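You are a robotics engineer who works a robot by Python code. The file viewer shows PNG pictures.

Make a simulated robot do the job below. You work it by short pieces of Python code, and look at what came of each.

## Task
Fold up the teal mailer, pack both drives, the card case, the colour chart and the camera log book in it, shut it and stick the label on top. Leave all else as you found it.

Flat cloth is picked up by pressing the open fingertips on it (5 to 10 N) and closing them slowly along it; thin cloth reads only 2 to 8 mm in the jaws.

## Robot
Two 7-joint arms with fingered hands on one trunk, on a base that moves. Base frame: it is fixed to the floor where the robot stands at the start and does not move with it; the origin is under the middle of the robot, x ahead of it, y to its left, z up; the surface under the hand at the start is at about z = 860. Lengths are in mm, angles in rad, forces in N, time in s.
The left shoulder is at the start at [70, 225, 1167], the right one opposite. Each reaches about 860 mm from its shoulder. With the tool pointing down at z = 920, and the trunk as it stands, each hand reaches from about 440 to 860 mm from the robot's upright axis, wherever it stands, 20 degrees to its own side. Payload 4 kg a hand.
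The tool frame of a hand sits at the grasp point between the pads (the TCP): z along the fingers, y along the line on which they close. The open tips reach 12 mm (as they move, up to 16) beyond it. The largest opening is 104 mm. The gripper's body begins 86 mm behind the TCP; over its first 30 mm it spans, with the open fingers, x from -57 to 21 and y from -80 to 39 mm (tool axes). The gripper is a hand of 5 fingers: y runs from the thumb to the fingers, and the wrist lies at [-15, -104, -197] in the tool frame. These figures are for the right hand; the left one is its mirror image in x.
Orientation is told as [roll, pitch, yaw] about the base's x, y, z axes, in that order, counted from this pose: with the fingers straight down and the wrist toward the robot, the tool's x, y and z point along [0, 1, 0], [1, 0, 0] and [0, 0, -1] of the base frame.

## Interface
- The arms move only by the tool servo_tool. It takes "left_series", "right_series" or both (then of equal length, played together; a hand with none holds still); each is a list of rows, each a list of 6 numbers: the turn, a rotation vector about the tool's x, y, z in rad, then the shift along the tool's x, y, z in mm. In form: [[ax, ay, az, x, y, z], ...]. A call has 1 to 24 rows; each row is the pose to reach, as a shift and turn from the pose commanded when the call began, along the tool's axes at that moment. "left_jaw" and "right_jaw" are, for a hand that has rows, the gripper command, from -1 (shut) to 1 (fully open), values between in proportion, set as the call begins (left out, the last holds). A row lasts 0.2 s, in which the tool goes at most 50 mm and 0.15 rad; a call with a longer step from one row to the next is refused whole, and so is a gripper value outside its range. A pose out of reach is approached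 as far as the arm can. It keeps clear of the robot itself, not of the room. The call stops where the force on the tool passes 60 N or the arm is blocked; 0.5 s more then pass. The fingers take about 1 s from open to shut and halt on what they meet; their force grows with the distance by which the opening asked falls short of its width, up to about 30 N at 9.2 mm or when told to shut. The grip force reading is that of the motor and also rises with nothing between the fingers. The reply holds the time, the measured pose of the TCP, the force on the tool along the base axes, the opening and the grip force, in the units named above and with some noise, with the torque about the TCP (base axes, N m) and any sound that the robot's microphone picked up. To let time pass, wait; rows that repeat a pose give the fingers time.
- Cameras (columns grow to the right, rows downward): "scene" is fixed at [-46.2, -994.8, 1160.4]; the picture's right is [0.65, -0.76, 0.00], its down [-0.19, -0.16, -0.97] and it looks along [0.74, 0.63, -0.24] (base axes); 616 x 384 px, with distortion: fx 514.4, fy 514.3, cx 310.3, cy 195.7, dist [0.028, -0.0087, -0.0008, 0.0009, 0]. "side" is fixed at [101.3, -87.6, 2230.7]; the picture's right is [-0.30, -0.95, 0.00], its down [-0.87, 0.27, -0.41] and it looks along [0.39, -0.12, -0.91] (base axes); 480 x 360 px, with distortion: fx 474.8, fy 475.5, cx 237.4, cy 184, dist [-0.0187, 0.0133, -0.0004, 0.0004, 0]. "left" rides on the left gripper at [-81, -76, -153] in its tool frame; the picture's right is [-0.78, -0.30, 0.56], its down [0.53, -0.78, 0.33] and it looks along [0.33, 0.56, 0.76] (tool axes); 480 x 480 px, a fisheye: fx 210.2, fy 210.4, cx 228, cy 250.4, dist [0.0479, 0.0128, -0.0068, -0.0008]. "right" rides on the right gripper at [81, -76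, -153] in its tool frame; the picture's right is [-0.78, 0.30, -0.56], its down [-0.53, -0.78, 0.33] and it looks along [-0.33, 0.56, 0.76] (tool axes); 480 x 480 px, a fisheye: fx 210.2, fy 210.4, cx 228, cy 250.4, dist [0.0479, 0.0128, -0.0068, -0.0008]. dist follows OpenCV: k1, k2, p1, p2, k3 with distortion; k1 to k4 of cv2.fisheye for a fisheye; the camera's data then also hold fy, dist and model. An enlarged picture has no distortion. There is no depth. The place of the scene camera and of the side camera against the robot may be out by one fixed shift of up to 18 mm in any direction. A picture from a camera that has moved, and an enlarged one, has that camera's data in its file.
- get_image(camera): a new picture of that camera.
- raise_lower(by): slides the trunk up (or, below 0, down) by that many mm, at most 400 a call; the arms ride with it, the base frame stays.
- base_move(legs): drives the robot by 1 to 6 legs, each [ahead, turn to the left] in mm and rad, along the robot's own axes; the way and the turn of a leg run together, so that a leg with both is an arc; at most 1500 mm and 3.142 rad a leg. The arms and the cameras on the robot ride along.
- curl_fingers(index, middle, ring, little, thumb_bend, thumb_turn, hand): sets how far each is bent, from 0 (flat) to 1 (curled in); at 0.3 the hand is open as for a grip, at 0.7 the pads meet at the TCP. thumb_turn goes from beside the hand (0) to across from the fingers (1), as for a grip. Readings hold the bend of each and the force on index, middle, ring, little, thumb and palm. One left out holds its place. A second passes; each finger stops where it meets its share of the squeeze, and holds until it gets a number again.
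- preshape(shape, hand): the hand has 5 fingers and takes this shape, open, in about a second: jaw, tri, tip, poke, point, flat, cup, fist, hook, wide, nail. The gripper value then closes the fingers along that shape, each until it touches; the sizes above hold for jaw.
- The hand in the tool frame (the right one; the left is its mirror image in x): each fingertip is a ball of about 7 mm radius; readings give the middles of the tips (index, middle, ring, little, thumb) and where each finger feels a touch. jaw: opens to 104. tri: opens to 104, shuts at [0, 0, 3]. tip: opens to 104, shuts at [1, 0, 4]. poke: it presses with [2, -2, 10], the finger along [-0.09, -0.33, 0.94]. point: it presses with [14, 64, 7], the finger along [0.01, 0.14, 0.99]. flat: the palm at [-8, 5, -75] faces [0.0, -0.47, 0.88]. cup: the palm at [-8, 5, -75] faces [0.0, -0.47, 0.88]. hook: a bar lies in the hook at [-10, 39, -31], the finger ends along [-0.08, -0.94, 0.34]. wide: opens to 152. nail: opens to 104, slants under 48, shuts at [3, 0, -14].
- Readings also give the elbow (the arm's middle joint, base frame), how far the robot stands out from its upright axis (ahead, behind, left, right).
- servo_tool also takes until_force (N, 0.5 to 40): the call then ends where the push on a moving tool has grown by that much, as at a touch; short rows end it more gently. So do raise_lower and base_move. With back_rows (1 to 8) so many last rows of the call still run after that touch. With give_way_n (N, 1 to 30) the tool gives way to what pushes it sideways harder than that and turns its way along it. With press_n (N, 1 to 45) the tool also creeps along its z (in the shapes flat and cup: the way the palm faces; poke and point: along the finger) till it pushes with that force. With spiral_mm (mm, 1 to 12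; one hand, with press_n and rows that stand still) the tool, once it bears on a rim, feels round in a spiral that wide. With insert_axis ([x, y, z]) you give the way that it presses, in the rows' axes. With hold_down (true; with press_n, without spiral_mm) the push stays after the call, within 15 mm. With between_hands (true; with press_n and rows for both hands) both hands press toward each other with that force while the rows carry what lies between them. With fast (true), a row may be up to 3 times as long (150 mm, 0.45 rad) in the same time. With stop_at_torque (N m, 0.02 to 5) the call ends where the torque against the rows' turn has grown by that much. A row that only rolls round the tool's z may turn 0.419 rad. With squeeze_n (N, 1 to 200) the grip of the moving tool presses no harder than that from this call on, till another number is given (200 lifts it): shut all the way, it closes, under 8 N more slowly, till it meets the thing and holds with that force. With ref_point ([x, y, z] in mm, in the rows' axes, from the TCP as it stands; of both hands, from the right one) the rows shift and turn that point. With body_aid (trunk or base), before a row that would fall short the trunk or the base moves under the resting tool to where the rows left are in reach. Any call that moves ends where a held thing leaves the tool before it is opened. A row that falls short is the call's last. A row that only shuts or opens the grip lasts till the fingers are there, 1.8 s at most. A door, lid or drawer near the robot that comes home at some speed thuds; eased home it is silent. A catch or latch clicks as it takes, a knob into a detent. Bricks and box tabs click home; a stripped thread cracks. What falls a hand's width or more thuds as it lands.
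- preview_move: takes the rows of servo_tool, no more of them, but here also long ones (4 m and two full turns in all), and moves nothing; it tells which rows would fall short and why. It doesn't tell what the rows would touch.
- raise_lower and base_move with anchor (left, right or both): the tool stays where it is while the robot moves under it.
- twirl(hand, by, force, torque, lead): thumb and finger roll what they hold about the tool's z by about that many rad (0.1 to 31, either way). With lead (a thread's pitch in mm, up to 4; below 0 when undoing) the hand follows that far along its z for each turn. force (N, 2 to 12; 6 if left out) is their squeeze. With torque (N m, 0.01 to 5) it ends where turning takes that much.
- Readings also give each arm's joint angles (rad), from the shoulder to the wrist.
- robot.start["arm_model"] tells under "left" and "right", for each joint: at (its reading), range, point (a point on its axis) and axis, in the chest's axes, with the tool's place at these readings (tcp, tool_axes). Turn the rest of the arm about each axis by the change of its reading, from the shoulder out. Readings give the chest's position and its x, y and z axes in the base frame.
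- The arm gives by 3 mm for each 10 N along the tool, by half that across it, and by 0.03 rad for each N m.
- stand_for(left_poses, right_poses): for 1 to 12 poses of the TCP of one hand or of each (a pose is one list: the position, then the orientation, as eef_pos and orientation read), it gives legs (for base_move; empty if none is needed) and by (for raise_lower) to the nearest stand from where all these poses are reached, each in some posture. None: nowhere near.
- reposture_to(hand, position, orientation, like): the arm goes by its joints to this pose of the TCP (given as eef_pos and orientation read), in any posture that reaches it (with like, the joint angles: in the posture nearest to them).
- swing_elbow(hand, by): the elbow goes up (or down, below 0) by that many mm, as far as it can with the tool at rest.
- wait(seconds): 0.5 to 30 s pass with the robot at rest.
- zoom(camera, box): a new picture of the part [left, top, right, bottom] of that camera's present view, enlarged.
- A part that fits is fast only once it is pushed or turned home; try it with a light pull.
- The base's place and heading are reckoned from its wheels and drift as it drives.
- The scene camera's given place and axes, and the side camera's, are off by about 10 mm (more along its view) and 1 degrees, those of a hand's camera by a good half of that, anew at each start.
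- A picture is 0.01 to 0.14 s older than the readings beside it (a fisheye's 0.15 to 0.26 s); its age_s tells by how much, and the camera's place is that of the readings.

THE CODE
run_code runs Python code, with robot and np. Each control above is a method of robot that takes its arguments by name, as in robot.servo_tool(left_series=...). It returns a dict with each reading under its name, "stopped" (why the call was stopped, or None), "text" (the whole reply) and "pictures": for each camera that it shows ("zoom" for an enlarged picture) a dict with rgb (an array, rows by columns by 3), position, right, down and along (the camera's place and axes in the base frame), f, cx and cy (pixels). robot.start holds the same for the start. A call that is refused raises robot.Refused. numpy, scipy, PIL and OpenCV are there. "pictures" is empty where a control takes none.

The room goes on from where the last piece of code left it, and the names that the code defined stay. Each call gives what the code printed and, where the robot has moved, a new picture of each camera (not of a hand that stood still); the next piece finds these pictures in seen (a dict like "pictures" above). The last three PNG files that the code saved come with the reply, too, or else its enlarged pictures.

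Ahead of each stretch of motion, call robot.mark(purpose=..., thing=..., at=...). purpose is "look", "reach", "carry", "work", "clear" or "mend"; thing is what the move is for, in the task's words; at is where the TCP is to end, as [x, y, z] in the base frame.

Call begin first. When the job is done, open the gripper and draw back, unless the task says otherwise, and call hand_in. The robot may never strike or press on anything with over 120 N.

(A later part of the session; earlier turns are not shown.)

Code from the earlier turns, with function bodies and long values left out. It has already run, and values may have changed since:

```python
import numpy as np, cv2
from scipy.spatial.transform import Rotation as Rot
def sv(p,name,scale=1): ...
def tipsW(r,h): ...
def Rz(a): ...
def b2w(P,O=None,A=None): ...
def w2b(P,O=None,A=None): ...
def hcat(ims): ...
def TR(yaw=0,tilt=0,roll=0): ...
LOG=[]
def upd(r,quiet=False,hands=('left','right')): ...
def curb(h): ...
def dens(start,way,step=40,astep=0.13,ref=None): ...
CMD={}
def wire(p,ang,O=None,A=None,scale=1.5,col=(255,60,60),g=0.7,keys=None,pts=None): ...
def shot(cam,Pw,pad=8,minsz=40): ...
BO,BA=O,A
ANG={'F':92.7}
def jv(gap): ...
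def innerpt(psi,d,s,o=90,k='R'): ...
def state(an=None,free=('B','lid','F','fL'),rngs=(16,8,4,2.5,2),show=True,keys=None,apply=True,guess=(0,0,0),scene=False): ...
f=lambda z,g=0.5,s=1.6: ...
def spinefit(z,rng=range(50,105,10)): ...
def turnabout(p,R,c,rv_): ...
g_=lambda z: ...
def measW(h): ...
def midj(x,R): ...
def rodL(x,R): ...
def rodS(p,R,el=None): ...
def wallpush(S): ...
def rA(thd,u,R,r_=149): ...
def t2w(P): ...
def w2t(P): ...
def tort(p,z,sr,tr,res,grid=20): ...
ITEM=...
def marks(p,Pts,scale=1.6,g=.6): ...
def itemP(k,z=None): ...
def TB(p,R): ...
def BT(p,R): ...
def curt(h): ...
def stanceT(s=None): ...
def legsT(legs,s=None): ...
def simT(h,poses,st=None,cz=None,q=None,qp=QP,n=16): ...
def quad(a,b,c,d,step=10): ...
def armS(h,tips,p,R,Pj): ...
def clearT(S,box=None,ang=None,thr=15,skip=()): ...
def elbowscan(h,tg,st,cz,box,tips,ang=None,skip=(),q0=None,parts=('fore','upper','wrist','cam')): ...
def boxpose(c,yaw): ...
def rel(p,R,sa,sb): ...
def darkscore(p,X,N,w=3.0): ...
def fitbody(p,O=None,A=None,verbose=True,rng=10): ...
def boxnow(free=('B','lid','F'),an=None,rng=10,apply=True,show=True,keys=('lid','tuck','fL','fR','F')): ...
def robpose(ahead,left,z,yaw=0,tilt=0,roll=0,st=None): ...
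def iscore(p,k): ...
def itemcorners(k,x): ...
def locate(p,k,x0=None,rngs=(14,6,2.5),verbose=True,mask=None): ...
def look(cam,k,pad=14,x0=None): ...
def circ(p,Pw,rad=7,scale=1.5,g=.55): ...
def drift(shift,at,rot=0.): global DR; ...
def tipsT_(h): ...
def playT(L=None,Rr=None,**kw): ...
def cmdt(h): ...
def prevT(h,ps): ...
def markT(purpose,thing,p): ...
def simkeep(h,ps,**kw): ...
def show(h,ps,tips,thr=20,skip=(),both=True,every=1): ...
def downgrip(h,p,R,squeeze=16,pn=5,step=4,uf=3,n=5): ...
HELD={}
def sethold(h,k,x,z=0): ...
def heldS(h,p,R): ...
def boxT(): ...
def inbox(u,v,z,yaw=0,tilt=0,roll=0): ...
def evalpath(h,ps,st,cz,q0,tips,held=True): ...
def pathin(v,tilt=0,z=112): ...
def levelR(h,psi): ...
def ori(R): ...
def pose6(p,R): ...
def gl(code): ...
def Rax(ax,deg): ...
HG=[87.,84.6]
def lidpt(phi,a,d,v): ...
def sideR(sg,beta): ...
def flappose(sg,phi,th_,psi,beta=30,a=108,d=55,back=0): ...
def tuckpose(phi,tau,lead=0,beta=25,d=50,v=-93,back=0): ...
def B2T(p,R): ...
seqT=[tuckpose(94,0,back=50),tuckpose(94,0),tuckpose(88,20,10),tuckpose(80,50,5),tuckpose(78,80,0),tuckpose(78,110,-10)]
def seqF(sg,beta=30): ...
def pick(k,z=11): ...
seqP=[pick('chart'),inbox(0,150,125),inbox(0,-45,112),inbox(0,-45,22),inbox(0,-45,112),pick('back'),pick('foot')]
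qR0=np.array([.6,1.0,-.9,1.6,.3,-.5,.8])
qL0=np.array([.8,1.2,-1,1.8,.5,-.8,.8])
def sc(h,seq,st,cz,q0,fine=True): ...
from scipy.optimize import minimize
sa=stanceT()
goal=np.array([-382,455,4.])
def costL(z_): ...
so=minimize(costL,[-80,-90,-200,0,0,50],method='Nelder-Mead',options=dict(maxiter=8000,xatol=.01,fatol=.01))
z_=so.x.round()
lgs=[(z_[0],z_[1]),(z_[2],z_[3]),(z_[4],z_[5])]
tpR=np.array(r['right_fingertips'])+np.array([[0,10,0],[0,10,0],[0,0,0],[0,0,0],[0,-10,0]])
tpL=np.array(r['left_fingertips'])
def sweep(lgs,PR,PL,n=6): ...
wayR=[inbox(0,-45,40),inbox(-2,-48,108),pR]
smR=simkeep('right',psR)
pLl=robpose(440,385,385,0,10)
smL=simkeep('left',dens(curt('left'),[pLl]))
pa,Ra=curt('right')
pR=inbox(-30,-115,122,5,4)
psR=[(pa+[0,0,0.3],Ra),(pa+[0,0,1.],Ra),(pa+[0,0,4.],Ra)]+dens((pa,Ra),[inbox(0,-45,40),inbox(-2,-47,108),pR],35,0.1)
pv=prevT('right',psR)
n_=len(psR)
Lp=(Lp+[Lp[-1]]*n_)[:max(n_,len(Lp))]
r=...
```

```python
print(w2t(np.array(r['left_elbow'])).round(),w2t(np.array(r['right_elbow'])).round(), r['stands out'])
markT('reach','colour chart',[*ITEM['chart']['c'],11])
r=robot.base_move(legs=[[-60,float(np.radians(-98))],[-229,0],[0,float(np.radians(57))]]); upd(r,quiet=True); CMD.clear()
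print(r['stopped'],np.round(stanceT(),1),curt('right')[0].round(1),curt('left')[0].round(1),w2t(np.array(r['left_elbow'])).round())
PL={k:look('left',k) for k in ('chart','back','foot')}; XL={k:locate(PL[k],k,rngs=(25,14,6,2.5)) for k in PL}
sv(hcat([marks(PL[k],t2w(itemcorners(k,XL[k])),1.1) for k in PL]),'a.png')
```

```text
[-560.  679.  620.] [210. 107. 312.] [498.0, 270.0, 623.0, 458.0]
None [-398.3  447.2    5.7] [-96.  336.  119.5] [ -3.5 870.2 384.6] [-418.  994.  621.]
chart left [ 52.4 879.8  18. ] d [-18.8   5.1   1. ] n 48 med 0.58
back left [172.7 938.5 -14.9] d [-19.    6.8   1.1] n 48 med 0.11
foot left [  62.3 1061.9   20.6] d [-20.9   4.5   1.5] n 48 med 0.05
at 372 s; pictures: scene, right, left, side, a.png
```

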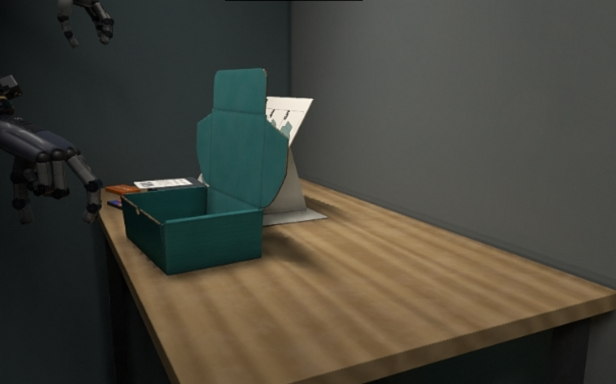

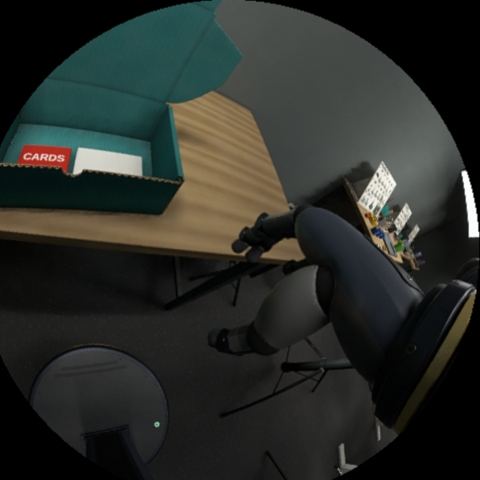

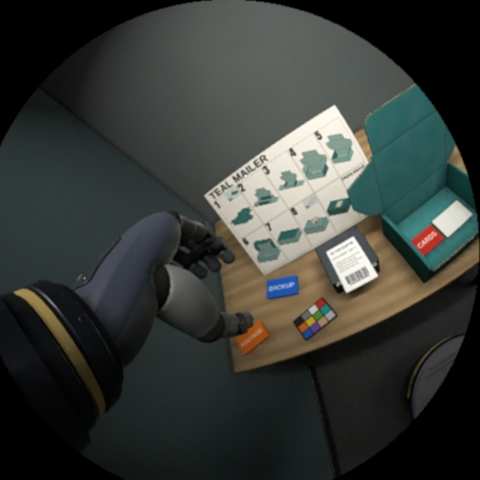

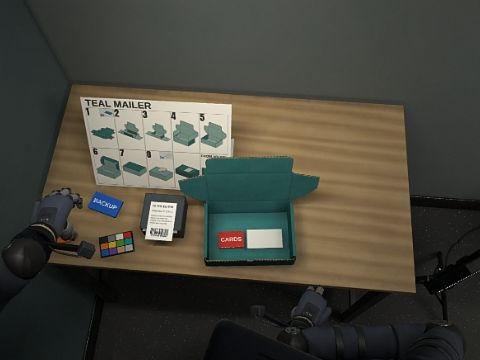

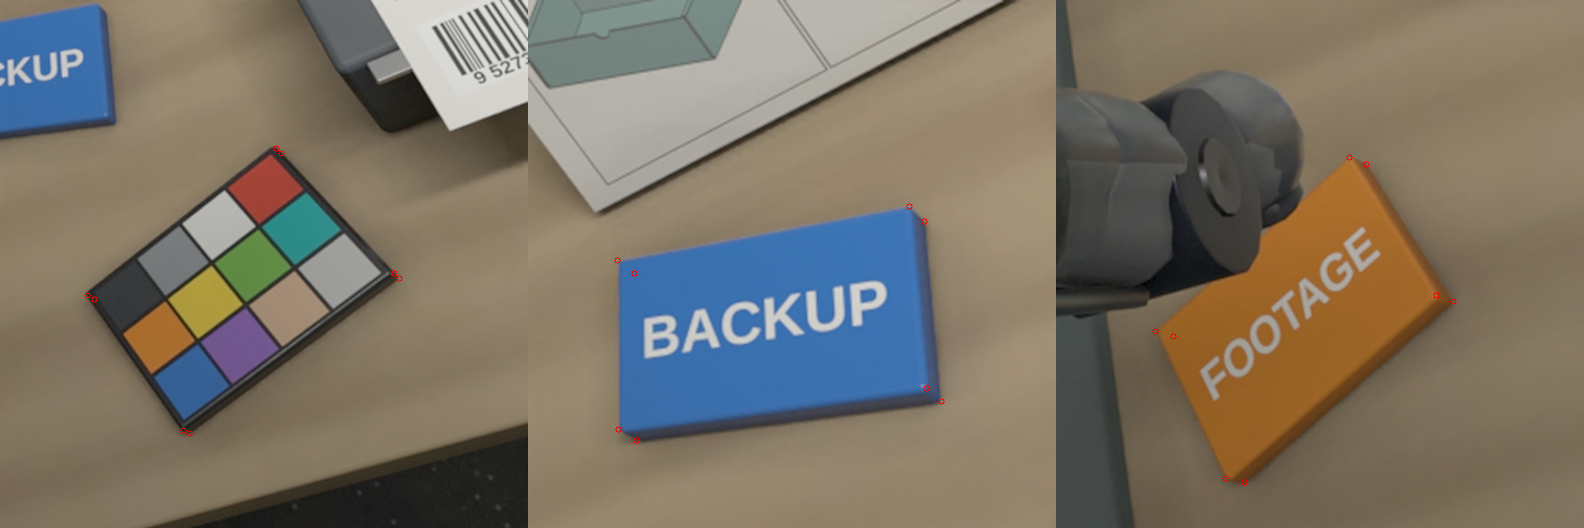

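```python
drift((-21,5.2),ITEM['chart']['c'],1.1)
sdn=boxnow(show=False); print(boxT(),{k:round(ANG[k],1) for k in ('F','B','lid')})
pr=shot('right',b2w([[-90,-130,0],[90,130,0],[-90,130,85],[90,-130,85],[90,130,85],[-90,130,0]]),5)
pl=shot('left',b2w([[-90,-130,0],[90,130,0],[-90,130,85],[90,-130,85],[90,130,85],[-90,130,0]]),5)
for p_ in (pr,pl):
    O_,A_=fitbody(p_,rng=10); print(p_['cam'],w2b(O_).round(1),np.degrees(A_-BA).round(2))
sv(hcat([wire(pr,ANG,BO,BA,1.6),wire(pl,ANG,BO,BA,1.6)]),'a.png')
```

```text
DR [-1.5  4.8  0. ]
body: moved [ 0.6 -1. ] -0.01 deg n [np.int64(39), np.int64(24), np.int64(24)] med 0.37
fit: shift(box) [0. 0. 0.] turn 0.00 {'B': (85.2, 0), 'lid': (0.5, 2), 'F': (83.7, 35)} n 138 med 0.31
(np.float64(123.48959544658445), np.float64(484.89388231428643), np.float64(5.558690988138987)) {'F': 83.7, 'B': 85.2, 'lid': 0.5}
body: moved [2.6 6. ] 0.19 deg n [np.int64(39), np.int64(0), np.int64(24)] med 0.12
right [2.6 6.  0. ] 0.19
Traceback (most recent call last):
  File "code186", line 7, in <module>
    O_,A_=fitbody(p_,rng=10); print(p_['cam'],w2b(O_).round(1),np.degrees(A_-BA).round(2))
          ~~~~~~~^^^^^^^^^^^
  File "code137", line 25, in fitbody
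    sol=least_squares(lambda x:np.r_[M@(x*[1,1,.01])-y,x*0.01],np.zeros(3),loss='cauchy',f_scale=0.7).x*[1,1,.01]
        ~~~~~~~~~~~~~^^^^^^^^^^^^^^^^^^^^^^^^^^^^^^^^^^^^^^^^^^^^^^^^^^^^^^^^^^^^^^^^^^^^^^^^^^^^^^^^
  File "code137", line 25, in <lambda>
    sol=least_squares(lambda x:np.r_[M@(x*[1,1,.01])-y,x*0.01],np.zeros(3),loss='cauchy',f_scale=0.7).x*[1,1,.01]
                                     ~^^~~~~~~~~~~~~
ValueError: matmul: Input operand 1 has a mismatch in its core dimension 0, with gufunc signature (n?,k),(k,m?)->(n?,m?) (size 3 is different from 0)
at 372 s; pictures: 823_zoom.png, 825_zoom.png, 827_zoom.png
```

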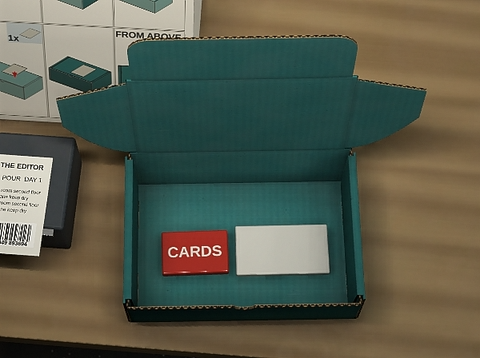

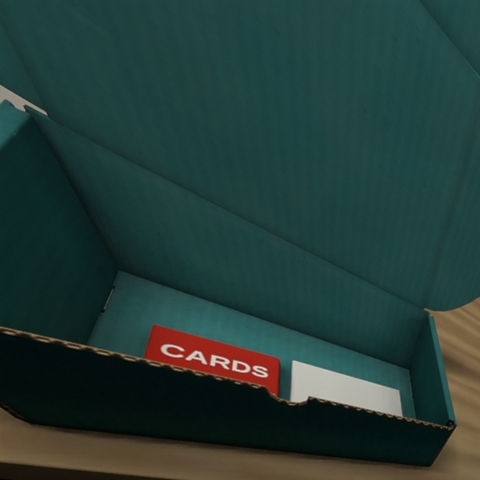

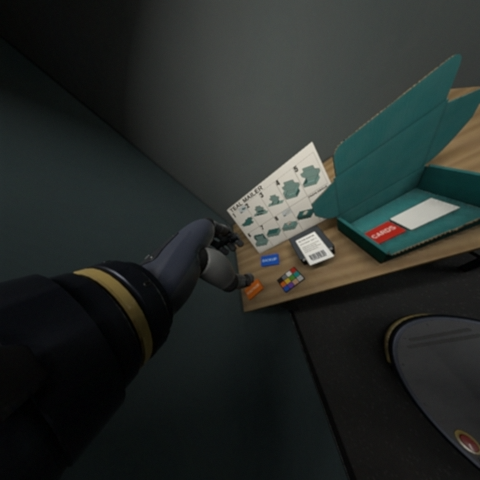

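```python
drift((1.5,3),(123,486),0); print(np.round(stanceT(),1))
r=robot.raise_lower(by=-90); upd(r,quiet=True); CMD.clear(); print(r['stopped'],curt('right')[0].round(),curt('left')[0].round(),r['chest position'])
r=robot.preshape(shape='tri',hand='left'); upd(r,quiet=True); print(r['left_fingertips'])
tpL=np.array(r['left_fingertips'])
x=locate(look('left','chart'),'chart')
ps=dens(curt('left'),[(np.array([x[0]-12,x[1],90.]),TR(x[2],2)),(np.array([x[0]-2,x[1],27.]),TR(x[2],0.3))],45,0.1); pv=prevT('left',ps); print(pv)
print(evalpath('left',ps,None,None,np.array(r['left_joint angles']),tpL,held=False)[:4])
```

```text
DR [1. 7. 0.]
[-387.1  447.6    4.6]
None [-87. 331.  30.] [ 16. 863. 295.] [15.2, -71.7, 1343.4]
[[-8.8, 56.7, 3.4], [8.4, 58.7, 4.4], [25.3, -6.8, -50.9], [37.0, -9.2, -57.9], [-0.1, -59.0, 1.1]]
chart left [ 73.3 873.5  17. ] d [ 2.1 -1.2 -0. ] n 48 med 0.48
every row is in reach
left fingertips at the last pose, as now bent (base frame): [[657.0, 149.0, 885.0], [660.0, 167.0, 884.0], [595.0, 187.0, 942.0], [595.0, 198.0, 949.0], [542.0, 166.0, 886.0]]
(0, np.float64(2.3), np.float64(0.85), [])
at 376 s; pictures: scene, right, left, side, 831_zoom.png
```

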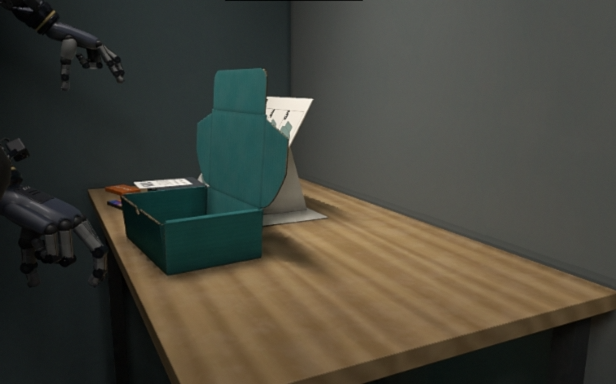

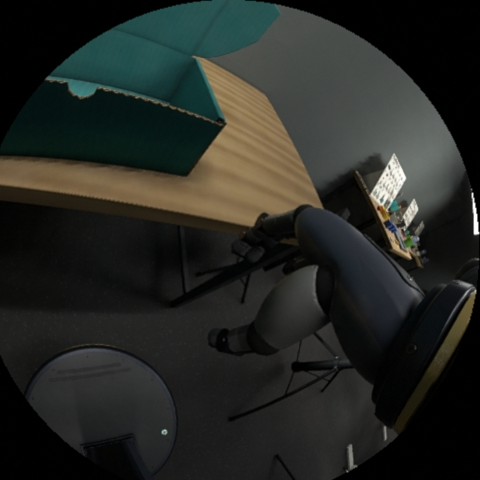

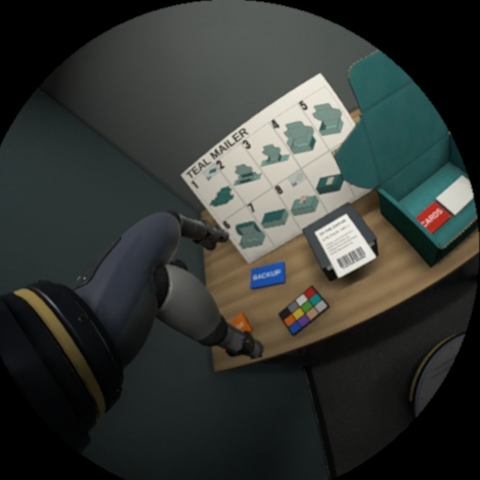

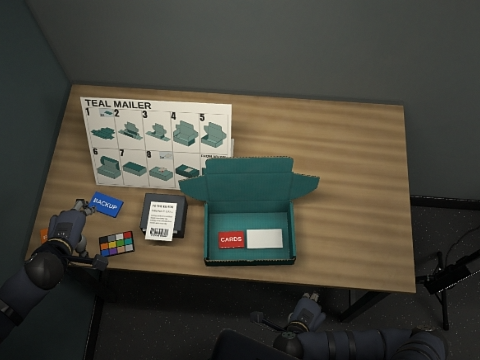

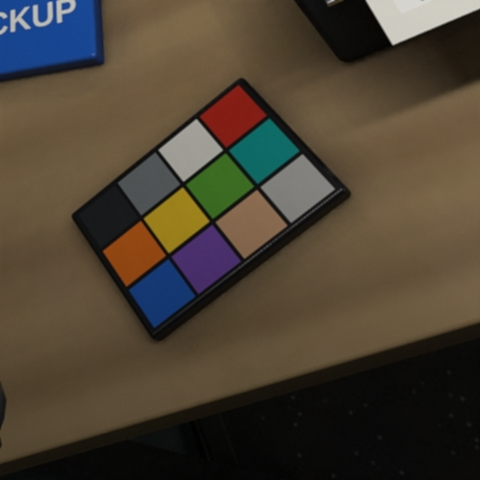

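```python
r=playT(ps,None,jaw={'left':jv(86)}); print(curt('left')[0].round(1),tipsT_('left').round(1)[[0,1,4]].tolist(),r['left_fingertips'])
pc=look('left','chart'); x=locate(pc,'chart',x0=x); pz=shot('side',t2w(itemcorners('chart',x)),10,30)
sv(hcat([marks(pc,np.vstack([t2w(itemcorners('chart',x)),tipsW(r,'left')[[0,1,4]]]),1.4),marks(pz,np.vstack([t2w(itemcorners('chart',x)),tipsW(r,'left')[[0,1,4]]]),1.4)]),'a.png')
```

```text
t=380.2 stopped=None
  L [-15.8 395.   29.1] F [ 0.3 -0.3 -0.3] gap 85.9 ff [0.0, 0.0, 0.0, 0.0, 0.0, 0.0] q [ 0.56  1.19 -1.16  1.77  0.4  -0.77  1.25]
  R [-224.1 -134.3   29.4] F [-1.   0.1  0.8] gap 72.2 ff [0.0, 0.1, 0.0, 0.1, 0.0, 0.0] q [ 0.43  0.61 -1.59  2.23 -0.21 -2.    2.05]
[ 69.5 876.5  28.8] [[119.6, 883.8, 25.3], [114.7, 899.1, 25.3], [20.8, 862.2, 25.8]] [[-7.6, 50.0, 3.9], [8.5, 49.7, 3.9], [25.2, -7.3, -54.8], [36.4, -7.7, -61.1], [0.5, -50.8, 2.6]]
chart left [ 75.  876.5  17.1] d [3.8 1.8 0.1] n 36 med 0.18
at 380 s; pictures: scene, left, side, a.png
```

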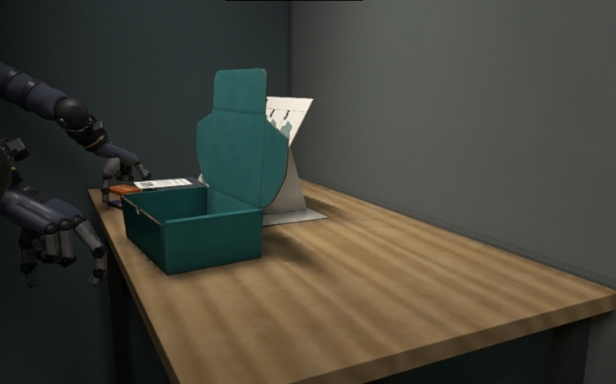

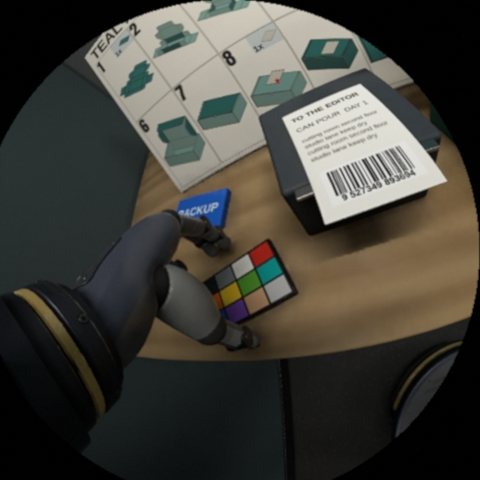

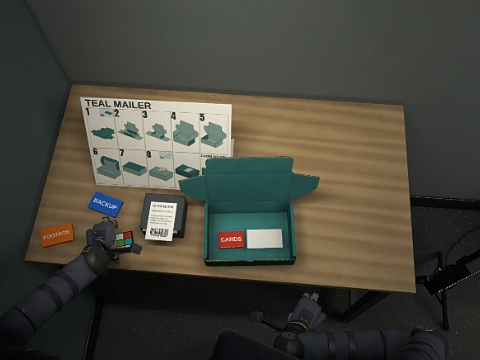

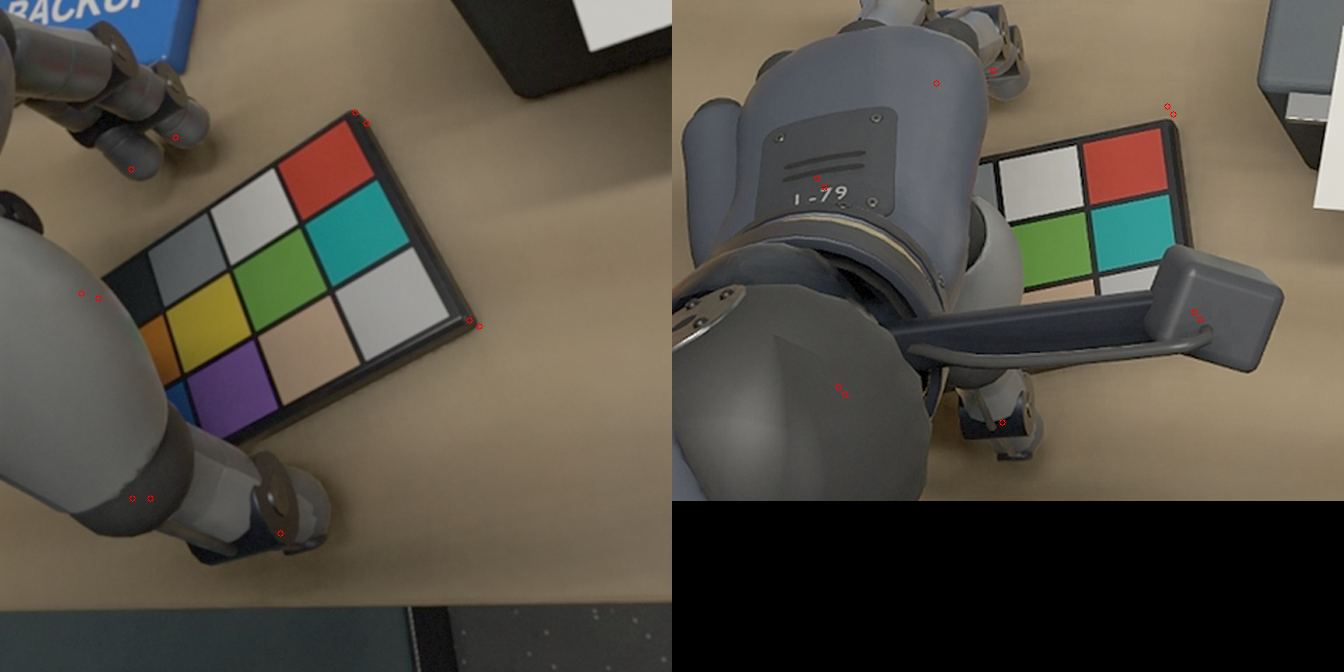

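```python
drift((3,2),ITEM['chart']['c'],0); x=x-[3,2,0]
r=downgrip('left',[x[0]+1,x[1],7],TR(x[2],0.5,0),squeeze=7,pn=4.5,n=6)
print(r['left_touch'],r['left_fingertips'],r['left_finger_force'])
pc=look('left','chart'); x=locate(pc,'chart',x0=x)
sethold('left','chart',x); print(HELD['left'][1].round(1)[[0,2]])
tpL=np.array(r['left_fingertips']); q0=np.array(r['left_joint angles']); pa,Ra=curt('left')
def carryL(pa,Ra,zend,v=-44,mid=None):
    return [(pa+[0,0,7],Ra)]+(mid or [])+[inbox(-5,255,122,2,.4),inbox(-3,120,118,0,.4),inbox(0,20,112,0,.4),inbox(0,v+8,82,0,.4),inbox(0,v,zend+14,0,.4)]
way=carryL(pa,Ra,23,mid=[(np.array([72,868,60.]),TR(16,.4)),(np.array([78,840,105.]),TR(13,.4))])
ps=dens((pa,Ra),way,40,0.1); print(len(ps)); sm=simkeep('left',ps)
for (p,R),(q,e,Pj) in zip(ps,sm): print(p.round(),'e%.0f'%e,q.round(1),clearT({**armS('left',tpL,p,R,Pj),**heldS('left',p,R)},thr=45,skip=('base','wallB'))[:2])
print(prevT('left',ps))
sv(marks(pc,t2w(itemcorners('chart',x)),1.3),'a.png')
```

```text
DR [4.5 7.8 0. ]
down: stopped in row 6 (left hand): the force on the tool changed by as much [ 73.6 872.7  11.1] [0.0, 0.6, 0.0, 0.0, 0.2, 0.1] [ 7.7  7.8 65.9 72.2  7.9]
t=384.0 stopped=None
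  L [-13.  390.2  11.3] F [-0.6 -0.   4.6] gap 58.7 ff [4.9, 4.2, 0.0, 0.1, 8.7, 0.0] q [ 0.55  1.15 -1.16  1.71  0.38 -0.75  1.26]
[ 72.8 872.   11. ] [[107.3, 873.7, 7.5], [102.3, 891.7, 6.2], [57.8, 893.5, 70.8], [54.8, 904.6, 75.7], [33.6, 860.0, 7.4]] [[105.6, 872.0, 6.1], [98.9, 889.7, 3.2], None, None, [36.1, 859.9, 5.5]]
[[-9.8, 31.3, 5.2], [9.2, 30.1, 8.2], None, None, [-0.7, -38.7, 5.1]] [[-8.6, 33.5, 3.9], [10.0, 34.0, 5.2], [25.1, -7.2, -59.8], [36.6, -6.8, -64.7], [0.2, -41.0, 3.1]] 6.6
chart left [ 71.8 874.1  16.6] d [ 0.6 -0.6 -0.4] n 33 med 0.22
[[ 51.2  30.8   3.7]
 [-46.5 -31.4   2.8]]
19
[ 73. 872.  18.] e0 [ 0.5  1.2 -1.2  1.7  0.4 -0.8  1.3] [(30, 'item', 'disp'), (40, 'little_tip', 'disp')]
[ 72. 870.  39.] e0 [ 0.6  1.2 -1.2  1.8  0.4 -0.8  1.2] [(29, 'item', 'disp')]
[ 72. 868.  60.] e0 [ 0.6  1.2 -1.1  1.8  0.5 -0.8  1.2] [(27, 'item', 'disp')]
[ 75. 854.  82.] e0 [ 0.6  1.2 -1.1  1.9  0.5 -0.9  1.2] [(13, 'item', 'disp')]
[ 78. 840. 105.] e0 [ 0.7  1.2 -1.1  2.   0.6 -0.9  1.1] [(20, 'item', 'disp'), (41, 'middle_tip', 'disp')]
[ 83. 806. 111.] e0 [ 0.7  1.2 -1.1  2.   0.5 -1.   1.1] [(24, 'item', 'disp'), (24, 'middle_tip', 'disp')]
[ 89. 772. 116.] e0 [ 0.7  1.1 -1.1  2.   0.5 -1.1  1.1] [(29, 'middle_tip', 'disp'), (30, 'item', 'disp')]
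[ 94. 738. 122.] e0 [ 0.8  1.  -1.1  2.   0.5 -1.2  1.1] [(35, 'item', 'disp'), (35, 'middle_tip', 'disp')]
[ 98. 705. 121.] e0 [ 0.8  0.9 -1.2  2.   0.5 -1.2  1.2] [(34, 'item', 'disp'), (34, 'middle_tip', 'disp')]
[101. 671. 120.] e0 [ 0.8  0.8 -1.2  2.   0.4 -1.3  1.2] [(27, 'item', 'oL'), (27, 'item', 'sL')]
[105. 638. 119.] e0 [ 0.8  0.8 -1.2  2.   0.4 -1.4  1.2] [(22, 'item', 'iL'), (22, 'item', 'sL')]
[109. 604. 118.] e0 [ 0.8  0.7 -1.2  2.   0.4 -1.4  1.2] [(21, 'index_tip', 'sL'), (21, 'item', 'iL')]
[113. 571. 116.] e0 [ 0.8  0.6 -1.2  1.9  0.3 -1.5  1.2] [(19, 'item', 'iL'), (19, 'item', 'sL')]
[117. 538. 114.] e0 [ 0.8  0.5 -1.3  1.9  0.3 -1.5  1.3] [(21, 'item', 'iL'), (21, 'item', 'sL')]
[122. 505. 112.] e0 [ 0.8  0.4 -1.3  1.8  0.3 -1.5  1.3] [(43, 'index', 'lid'), (43, 'middle', 'lid')]
[124. 477.  97.] e0 [ 0.8  0.3 -1.3  1.7  0.2 -1.5  1.3] [(42, 'index', 'lid'), (42, 'middle', 'lid')]
[127. 449.  82.] e0 [ 0.8  0.2 -1.3  1.6  0.2 -1.5  1.3] [(31, 'item', 'iR'), (33, 'item', 'sR')]
[127. 445.  60.] e0 [ 0.8  0.2 -1.4  1.6  0.2 -1.4  1.3] [(27, 'item', 'iR'), (31, 'item', 'eBR')]
[128. 441.  37.] e0 [ 0.8  0.2 -1.4  1.5  0.2 -1.4  1.4] [(23, 'item', 'iR'), (27, 'item', 'eBR')]
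every row is in reach
left fingertips at the last pose, as now bent (base frame): [[530.0, -278.0, 895.0], [535.0, -261.0, 895.0], [500.0, -234.0, 958.0], [503.0, -224.0, 964.0], [460.0, -249.0, 896.0]]
at 384 s; pictures: scene, left, side, a.png
```

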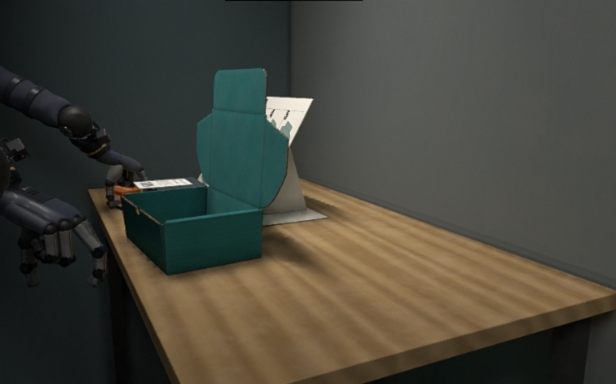

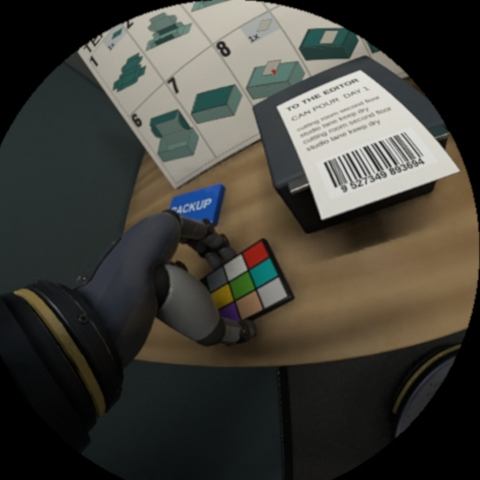

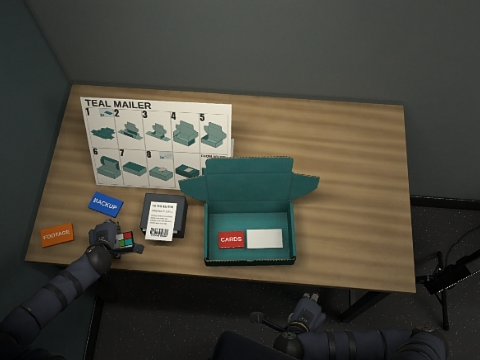

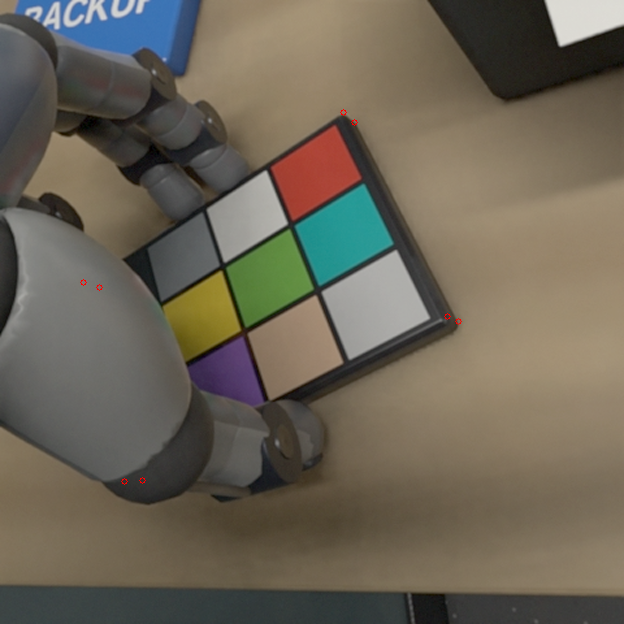

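```python
markT('carry','colour chart',inbox(0,-44,22)[0])
way=carryL(pa,Ra,23,mid=[(np.array([72,872,60.]),TR(16,.4)),(np.array([78,852,108.]),TR(13,.4))])
CMD.clear(); r=playT(dens((pa,Ra),way,40,0.1),None,quiet=True); print(r['stopped'],curb('left')[0].round(1),r['left_finger_gap'],r['left_finger forces'],r['left_touch'])
if not r['stopped'] and np.linalg.norm(curb('left')[0]-[0,-44,37])<8:
    CMD.clear(); r=playT(dens(curt('left'),[inbox(0,-44,18,0,.4)],4.5,0.05),None,until_force=1.5); CMD.clear(); print(r['left_touch'],tipsT_('left')[:,2].round(1))
```

```text
None [ -0.4 -44.5  38.6] 58.7 [3.7, 3.3, 0.0, 0.0, 7.1, 0.0] [[-9.1, 28.7, 4.1], [9.1, 28.6, 4.0], None, None, [0.6, -35.0, 3.5]]
t=390.0 stopped=stopped in row 5 (left hand): the force on the tool changed by as much as was asked; the commanded pose now lies on the row's line, as far along as the tool got
  L [ -0.7 -42.6  22.9] F [ 0.2 -0.2  0.1] gap 58.6 ff [3.8, 3.5, 0.0, 0.0, 7.3, 0.0] q [ 0.77  0.17 -1.37  1.48  0.15 -1.35  1.36]
  R [-227.2 -136.1   29.3] F [ 0.9 -0.4  0.8] gap 72.2 ff [0.0, 0.0, 0.0, 0.0, 0.0, 0.0] q [ 0.43  0.61 -1.59  2.23 -0.21 -2.    2.05]
[[-9.2, 28.7, 3.7], [8.7, 28.2, 4.2], None, None, [0.0, -35.7, 2.8]] [19.1 17.5 88.5 92.4 19. ]
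at 390 s; pictures: scene, left, side
```

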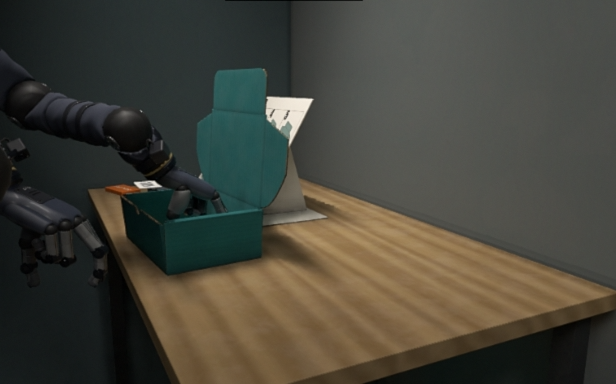

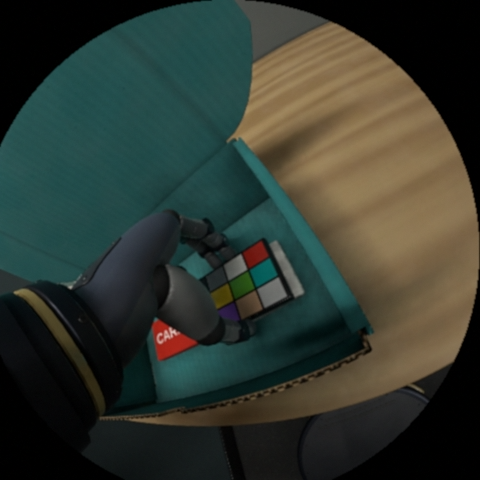

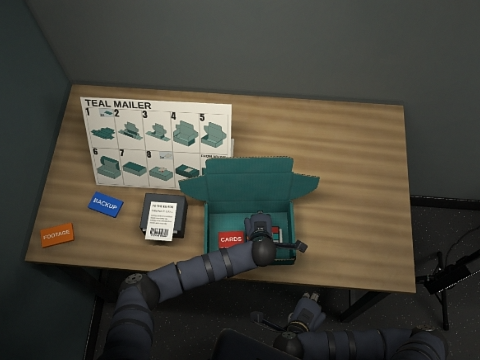

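```python
def outL(k,gap=80,mid=()):
    pa,Ra=curt('left'); b_=curb('left')[0]; it=ITEM[k]
    way=[inbox(b_[0],b_[1],b_[2]+16,0,.4),inbox(0,-20,92,0,.4),inbox(0,30,114,0,.4),inbox(-3,130,118,0,.4),*mid,(np.array([it['c'][0]-3,it['c'][1],32.]),TR(it['psi'],.5))]
    return [(pa+[0,0,0.3],Ra),(pa+[0,0,1.],Ra),(pa+[0,0,3.],Ra)]+dens((pa,Ra),way,45,0.12)
ps=outL('back',mid=[(np.array([125,830,116.]),TR(-6,.5)),(np.array([172,915,80.]),TR(-14,.5))]); print(len(ps))
tpo=tpL+np.array([[0,12,0],[0,12,0],[0,0,0],[0,0,0],[0,-8,0]]); sm=simkeep('left',ps)
print(max(s[1] for s in sm),sm[-1][0].round(1),sorted(sum([clearT(armS('left',tpo,p,R,s[2]),thr=30,skip=('base','wallB'))[:1] for (p,R),s in zip(ps,sm)],[]))[:4])
pv=prevT('left',ps); print(pv)
if pv.startswith('every'):
    markT('clear','colour chart',inbox(0,30,114)[0]); CMD.clear(); HELD.pop('left',None)
    r=playT(ps[:8],None,jaw={'left':jv(79)},quiet=True); print(r['stopped'],curb('left')[0].round(1))
    if not r['stopped']:
        markT('reach','BACKUP drive',[*ITEM['back']['c'],11]); r=playT(ps[8:],None)
        pc=look('left','back'); x=locate(pc,'back'); print(curt('left')[0].round(1),tipsT_('left').round(1)[[0,1,4]].tolist()); sv(marks(pc,t2w(itemcorners('back',x)),1.3),'a.png')
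```

```text
21
0.03745944339943086 [ 0.8  0.9 -1.2  1.   1.7 -0.6 -0.6] [(19, 'middle_tip', 'iL'), (23, 'index_tip', 'card'), (23, 'index_tip', 'iL'), (25, 'thumb', 'F')]
every row is in reach
left fingertips at the last pose, as now bent (base frame): [[756.0, 146.0, 890.0], [767.0, 160.0, 890.0], [745.0, 197.0, 960.0], [752.0, 206.0, 964.0], [702.0, 199.0, 890.0]]
None [  0.   29.1 116. ]
t=396.2 stopped=None
  L [106.8 438.3  33.4] F [-0.1 -0.5 -0.7] gap 78.5 ff [0.0, 0.1, 0.0, 0.0, 0.0, 0.0] q [ 0.82  0.91 -1.09  0.97  1.65 -0.62 -0.58]
  R [-227.8 -135.1   29.6] F [-0.5  0.5  0.2] gap 72.2 ff [0.1, 0.0, 0.0, 0.1, 0.0, 0.0] q [ 0.43  0.6  -1.59  2.22 -0.21 -1.99  2.05]
back left [193.5 930.9 -15.9] d [ 1.8 -0.8  0.1] n 35 med 0.06
[187.3 931.5  33.1] [[230.4, 910.3, 29.8], [234.3, 927.7, 29.4], [140.9, 945.7, 30.5]]
at 396 s; pictures: scene, left, side, a.png
```

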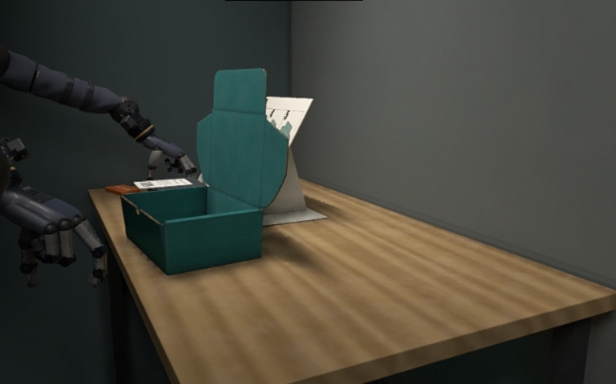

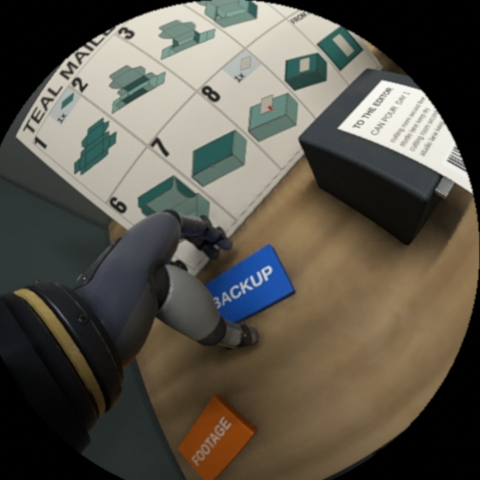

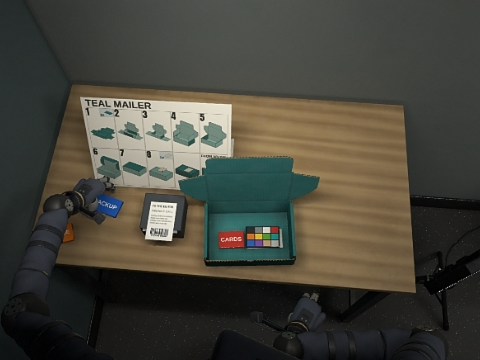

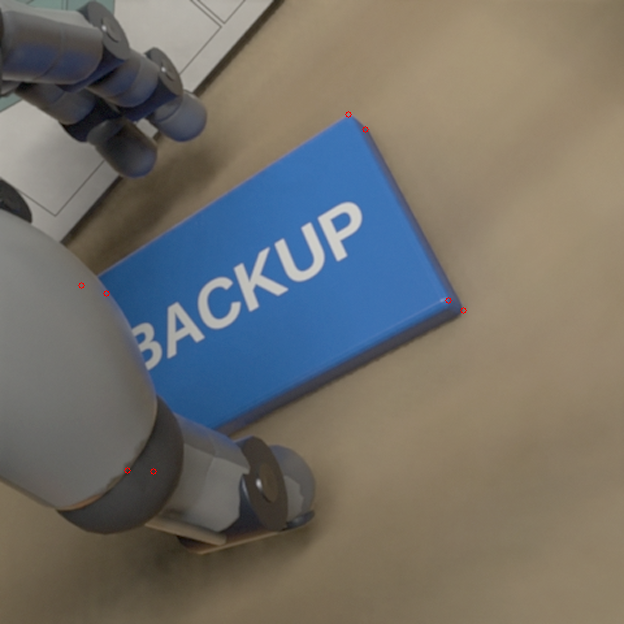

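```python
r=downgrip('left',[x[0]-1.5,x[1]+0.5,7],TR(x[2],0.5,0),squeeze=11,pn=3.5,n=5,step=5)
print(r['left_touch'],r['left_fingertips'],r['left_finger_force'])
pc=look('left','back'); x=locate(pc,'back',x0=x)
sethold('left','back',x); print(HELD['left'][1].round(1)[[0,2]])
tpL=np.array(r['left_fingertips']); pa,Ra=curt('left')
way=carryL(pa,Ra,30,mid=[(np.array([182,926,60.]),TR(-15,.4)),(np.array([160,885,108.]),TR(-9,.4)),(np.array([125,815,120.]),TR(0,.4))])
ps=dens((pa,Ra),way,42,0.1); print(len(ps)); sm=simkeep('left',ps)
print(max(s[1] for s in sm),sorted(sum([clearT({**armS('left',tpL,p,R,s[2]),**heldS('left',p,R)},thr=30,skip=('base','wallB'))[:1] for (p,R),s in zip(ps,sm)],[]))[:4])
print(prevT('left',ps))
sv(marks(pc,t2w(itemcorners('back',x)),1.3),'a.png')
```

```text
down: stopped in row 6 (left hand): the force on the tool changed by as much [192.5 930.6  11.2] [0.1, 0.1, 0.0, 0.0, 0.0, 0.0] [ 7.7  7.4 67.2 72.5  8.1]
t=400.7 stopped=None
  L [111.6 438.9  13. ] F [-1.4  0.2  3.6] gap 49.5 ff [5.7, 4.4, 0.0, 0.0, 12.8, 0.0] q [ 0.8   0.85 -1.06  0.88  1.68 -0.61 -0.68]
[192.  932.6  12.7] [[218.8, 914.1, 8.7], [223.2, 932.6, 8.6], [192.3, 958.4, 76.6], [196.0, 969.0, 83.2], [158.1, 942.4, 9.5]] [[215.6, 916.1, 7.6], [219.3, 934.1, 8.1], None, None, [161.1, 940.1, 7.0]]
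[[-9.2, 27.2, 5.3], [9.1, 25.8, 4.8], None, None, [-1.5, -31.8, 5.4]] [[-10.3, 30.9, 4.2], [8.7, 29.9, 4.4], [25.1, -6.4, -63.9], [36.3, -5.8, -70.4], [-0.1, -35.3, 2.9]] 11.4
back left [192.9 931.5 -16.1] d [ 1.2 -0.2 -0.1] n 32 med 0.13
[[ 45.9  28.    1.3]
 [-47.4 -25.8   0.6]]
19
0.011113584340662945 [(19, 'item', 'iL'), (21, 'index_tip', 'sL'), (21, 'item', 'card'), (22, 'item', 'iL')]
every row is in reach
left fingertips at the last pose, as now bent (base frame): [[528.0, -280.0, 900.0], [533.0, -263.0, 900.0], [501.0, -238.0, 969.0], [505.0, -226.0, 974.0], [467.0, -254.0, 900.0]]
at 401 s; pictures: scene, left, side, a.png
```

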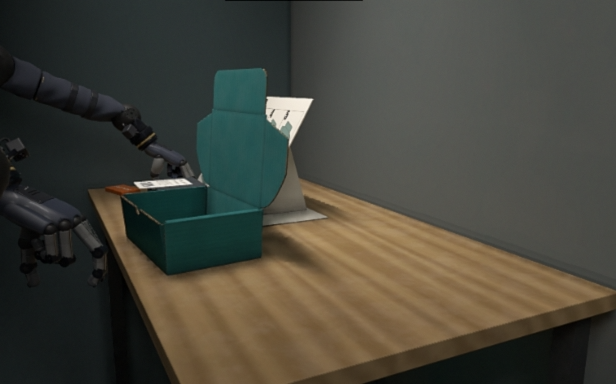

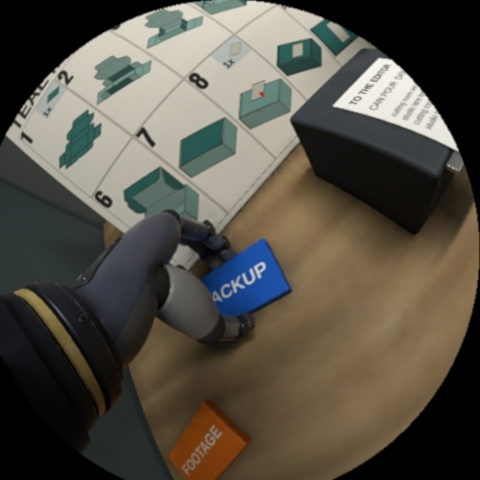

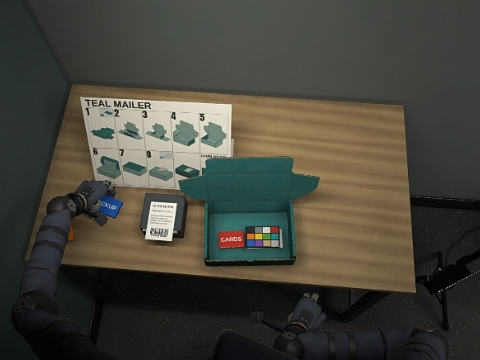

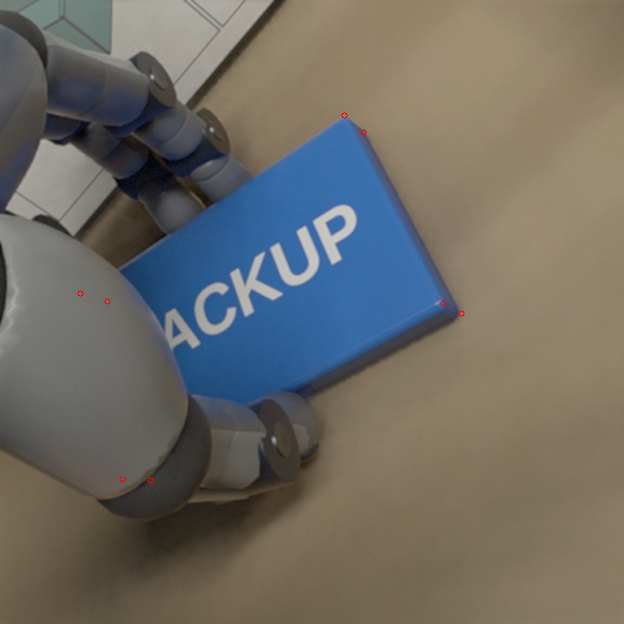

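```python
markT('carry','BACKUP drive',inbox(0,-44,31)[0])
CMD.clear(); r=playT(ps,None,quiet=True); print(r['stopped'],curb('left')[0].round(1),r['left_finger_gap'],r['left_finger forces'],r['left_touch'],r['left_wrist_force'])
if not r['stopped'] and np.linalg.norm(curb('left')[0]-[0,-44,44])<8:
    CMD.clear(); r=playT(dens(curt('left'),[inbox(0,-44,26,0,.4)],4.5,0.05),None,until_force=2); CMD.clear(); print(r['left_touch'],tipsT_('left')[:,2].round(1))
```

```text
None [  1.4 -43.6  44.6] 49.5 [5.2, 4.8, 0.0, 0.0, 10.1, 0.0] [[-8.7, 27.3, 4.7], [8.5, 27.3, 4.4], None, None, [-0.4, -29.5, 3.1]] [-0.2, 0.6, -0.2]
t=406.4 stopped=stopped in row 5 (left hand): the force on the tool changed by as much as was asked; the commanded pose now lies on the row's line, as far along as the tool got
  L [  0.6 -43.9  33.5] F [ 0.3  0.2 -0.4] gap 49.5 ff [5.2, 5.1, 0.0, 0.0, 10.3, 0.0] q [ 0.78  0.16 -1.37  1.49  0.16 -1.38  1.35]
  R [-227.9 -134.8   30.1] F [-0.5  0.8 -0.5] gap 72.2 ff [0.0, 0.0, 0.0, 0.0, 0.0, 0.0] q [ 0.43  0.61 -1.59  2.22 -0.21 -1.99  2.05]
[[-8.2, 26.4, 3.8], [9.2, 27.0, 4.4], None, None, [0.1, -28.9, 2.4]] [ 29.2  29.3  98.1 103.1  29.8]
at 406 s; pictures: scene, left, side
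```

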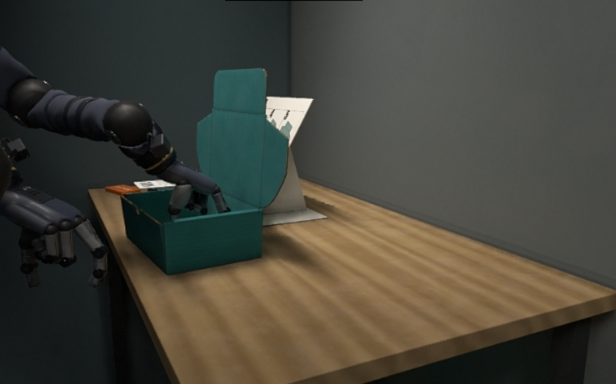

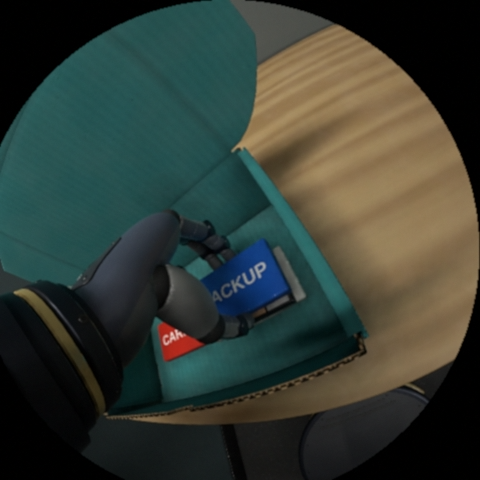

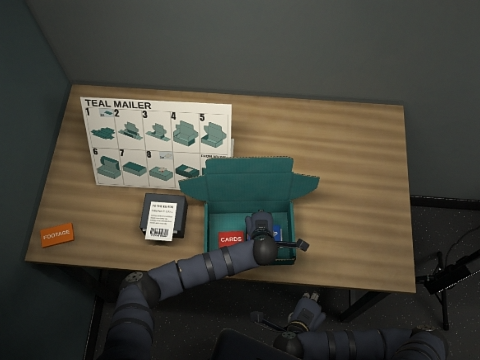

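```python
it=ITEM['foot']; cf=np.array(it['c'])-8*np.array([-np.sin(np.radians(19)),np.cos(np.radians(19))])
pa,Ra=curt('left'); b_=curb('left')[0]
way=[inbox(b_[0],b_[1],b_[2]+16,0,.4),inbox(0,-20,92,0,.4),inbox(0,30,114,0,.4),inbox(-3,130,118,0,.4),(np.array([90,850,112.]),TR(12,.5)),(np.array([84,1000,70.]),TR(18,.5)),(np.array([cf[0]-2,cf[1]-3,32.]),TR(19,.5))]
ps=[(pa+[0,0,0.3],Ra),(pa+[0,0,1.],Ra),(pa+[0,0,3.],Ra)]+dens((pa,Ra),way,46,0.12); print(len(ps))
tpo=tpL+np.array([[0,16,0],[0,16,0],[0,0,0],[0,0,0],[0,-12,0]]); sm=simkeep('left',ps); sm1=simT('left',ps)
for s_ in (sm,sm1): print(max(s[1] for s in s_),s_[-1][0].round(1),s_[-1][2][3].round(),sorted(sum([clearT(armS('left',tpo,p,R,s[2]),thr=50,skip=('base','wallB'))[:1] for (p,R),s in list(zip(ps,s_))[-8:]],[]))[:4])
print(clearT(armS('left',tpo,*ps[-1],sm[-1][2]),thr=100,skip=('base','wallB')))
print(prevT('left',ps)); print(w2t(np.array(LOG[-3]['left_elbow'])) if isinstance(LOG[-3],dict) else [l for l in LOG[-4].split('\n') if 'left_elbow' in l])
```

```text
23
0.030768784395786383 [ 0.7  1.3 -1.2  1.3  1.  -0.4  0.6] [-283.  989.  392.] [(30, 'middle_tip', 'disp'), (33, 'little', 'wallL')]
0.014592705852968159 [ 0.6  1.2 -1.   1.3  1.  -0.4  0.5] [-288.  986.  382.] [(30, 'middle_tip', 'disp'), (33, 'little', 'wallL')]
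[(33, 'little', 'wallL'), (36, 'palm', 'wallL'), (48, 'ring', 'wallL'), (61, 'index_tip', 'wallL'), (64, 'index', 'wallL'), (64, 'middle', 'wallL'), (64, 'wrist', 'wallL'), (75, 'fore', 'wallL'), (78, 'middle_tip', 'wallL'), (91, 'thumb', 'wallL'), (96, 'upper', 'wallL')]
every row is in reach
left fingertips at the last pose, as now bent (base frame): [[713.0, 307.0, 885.0], [714.0, 324.0, 885.0], [677.0, 342.0, 954.0], [678.0, 354.0, 959.0], [647.0, 318.0, 886.0]]
[-184.2  922.1  328.7]
at 406 s; pictures: scene, side
```

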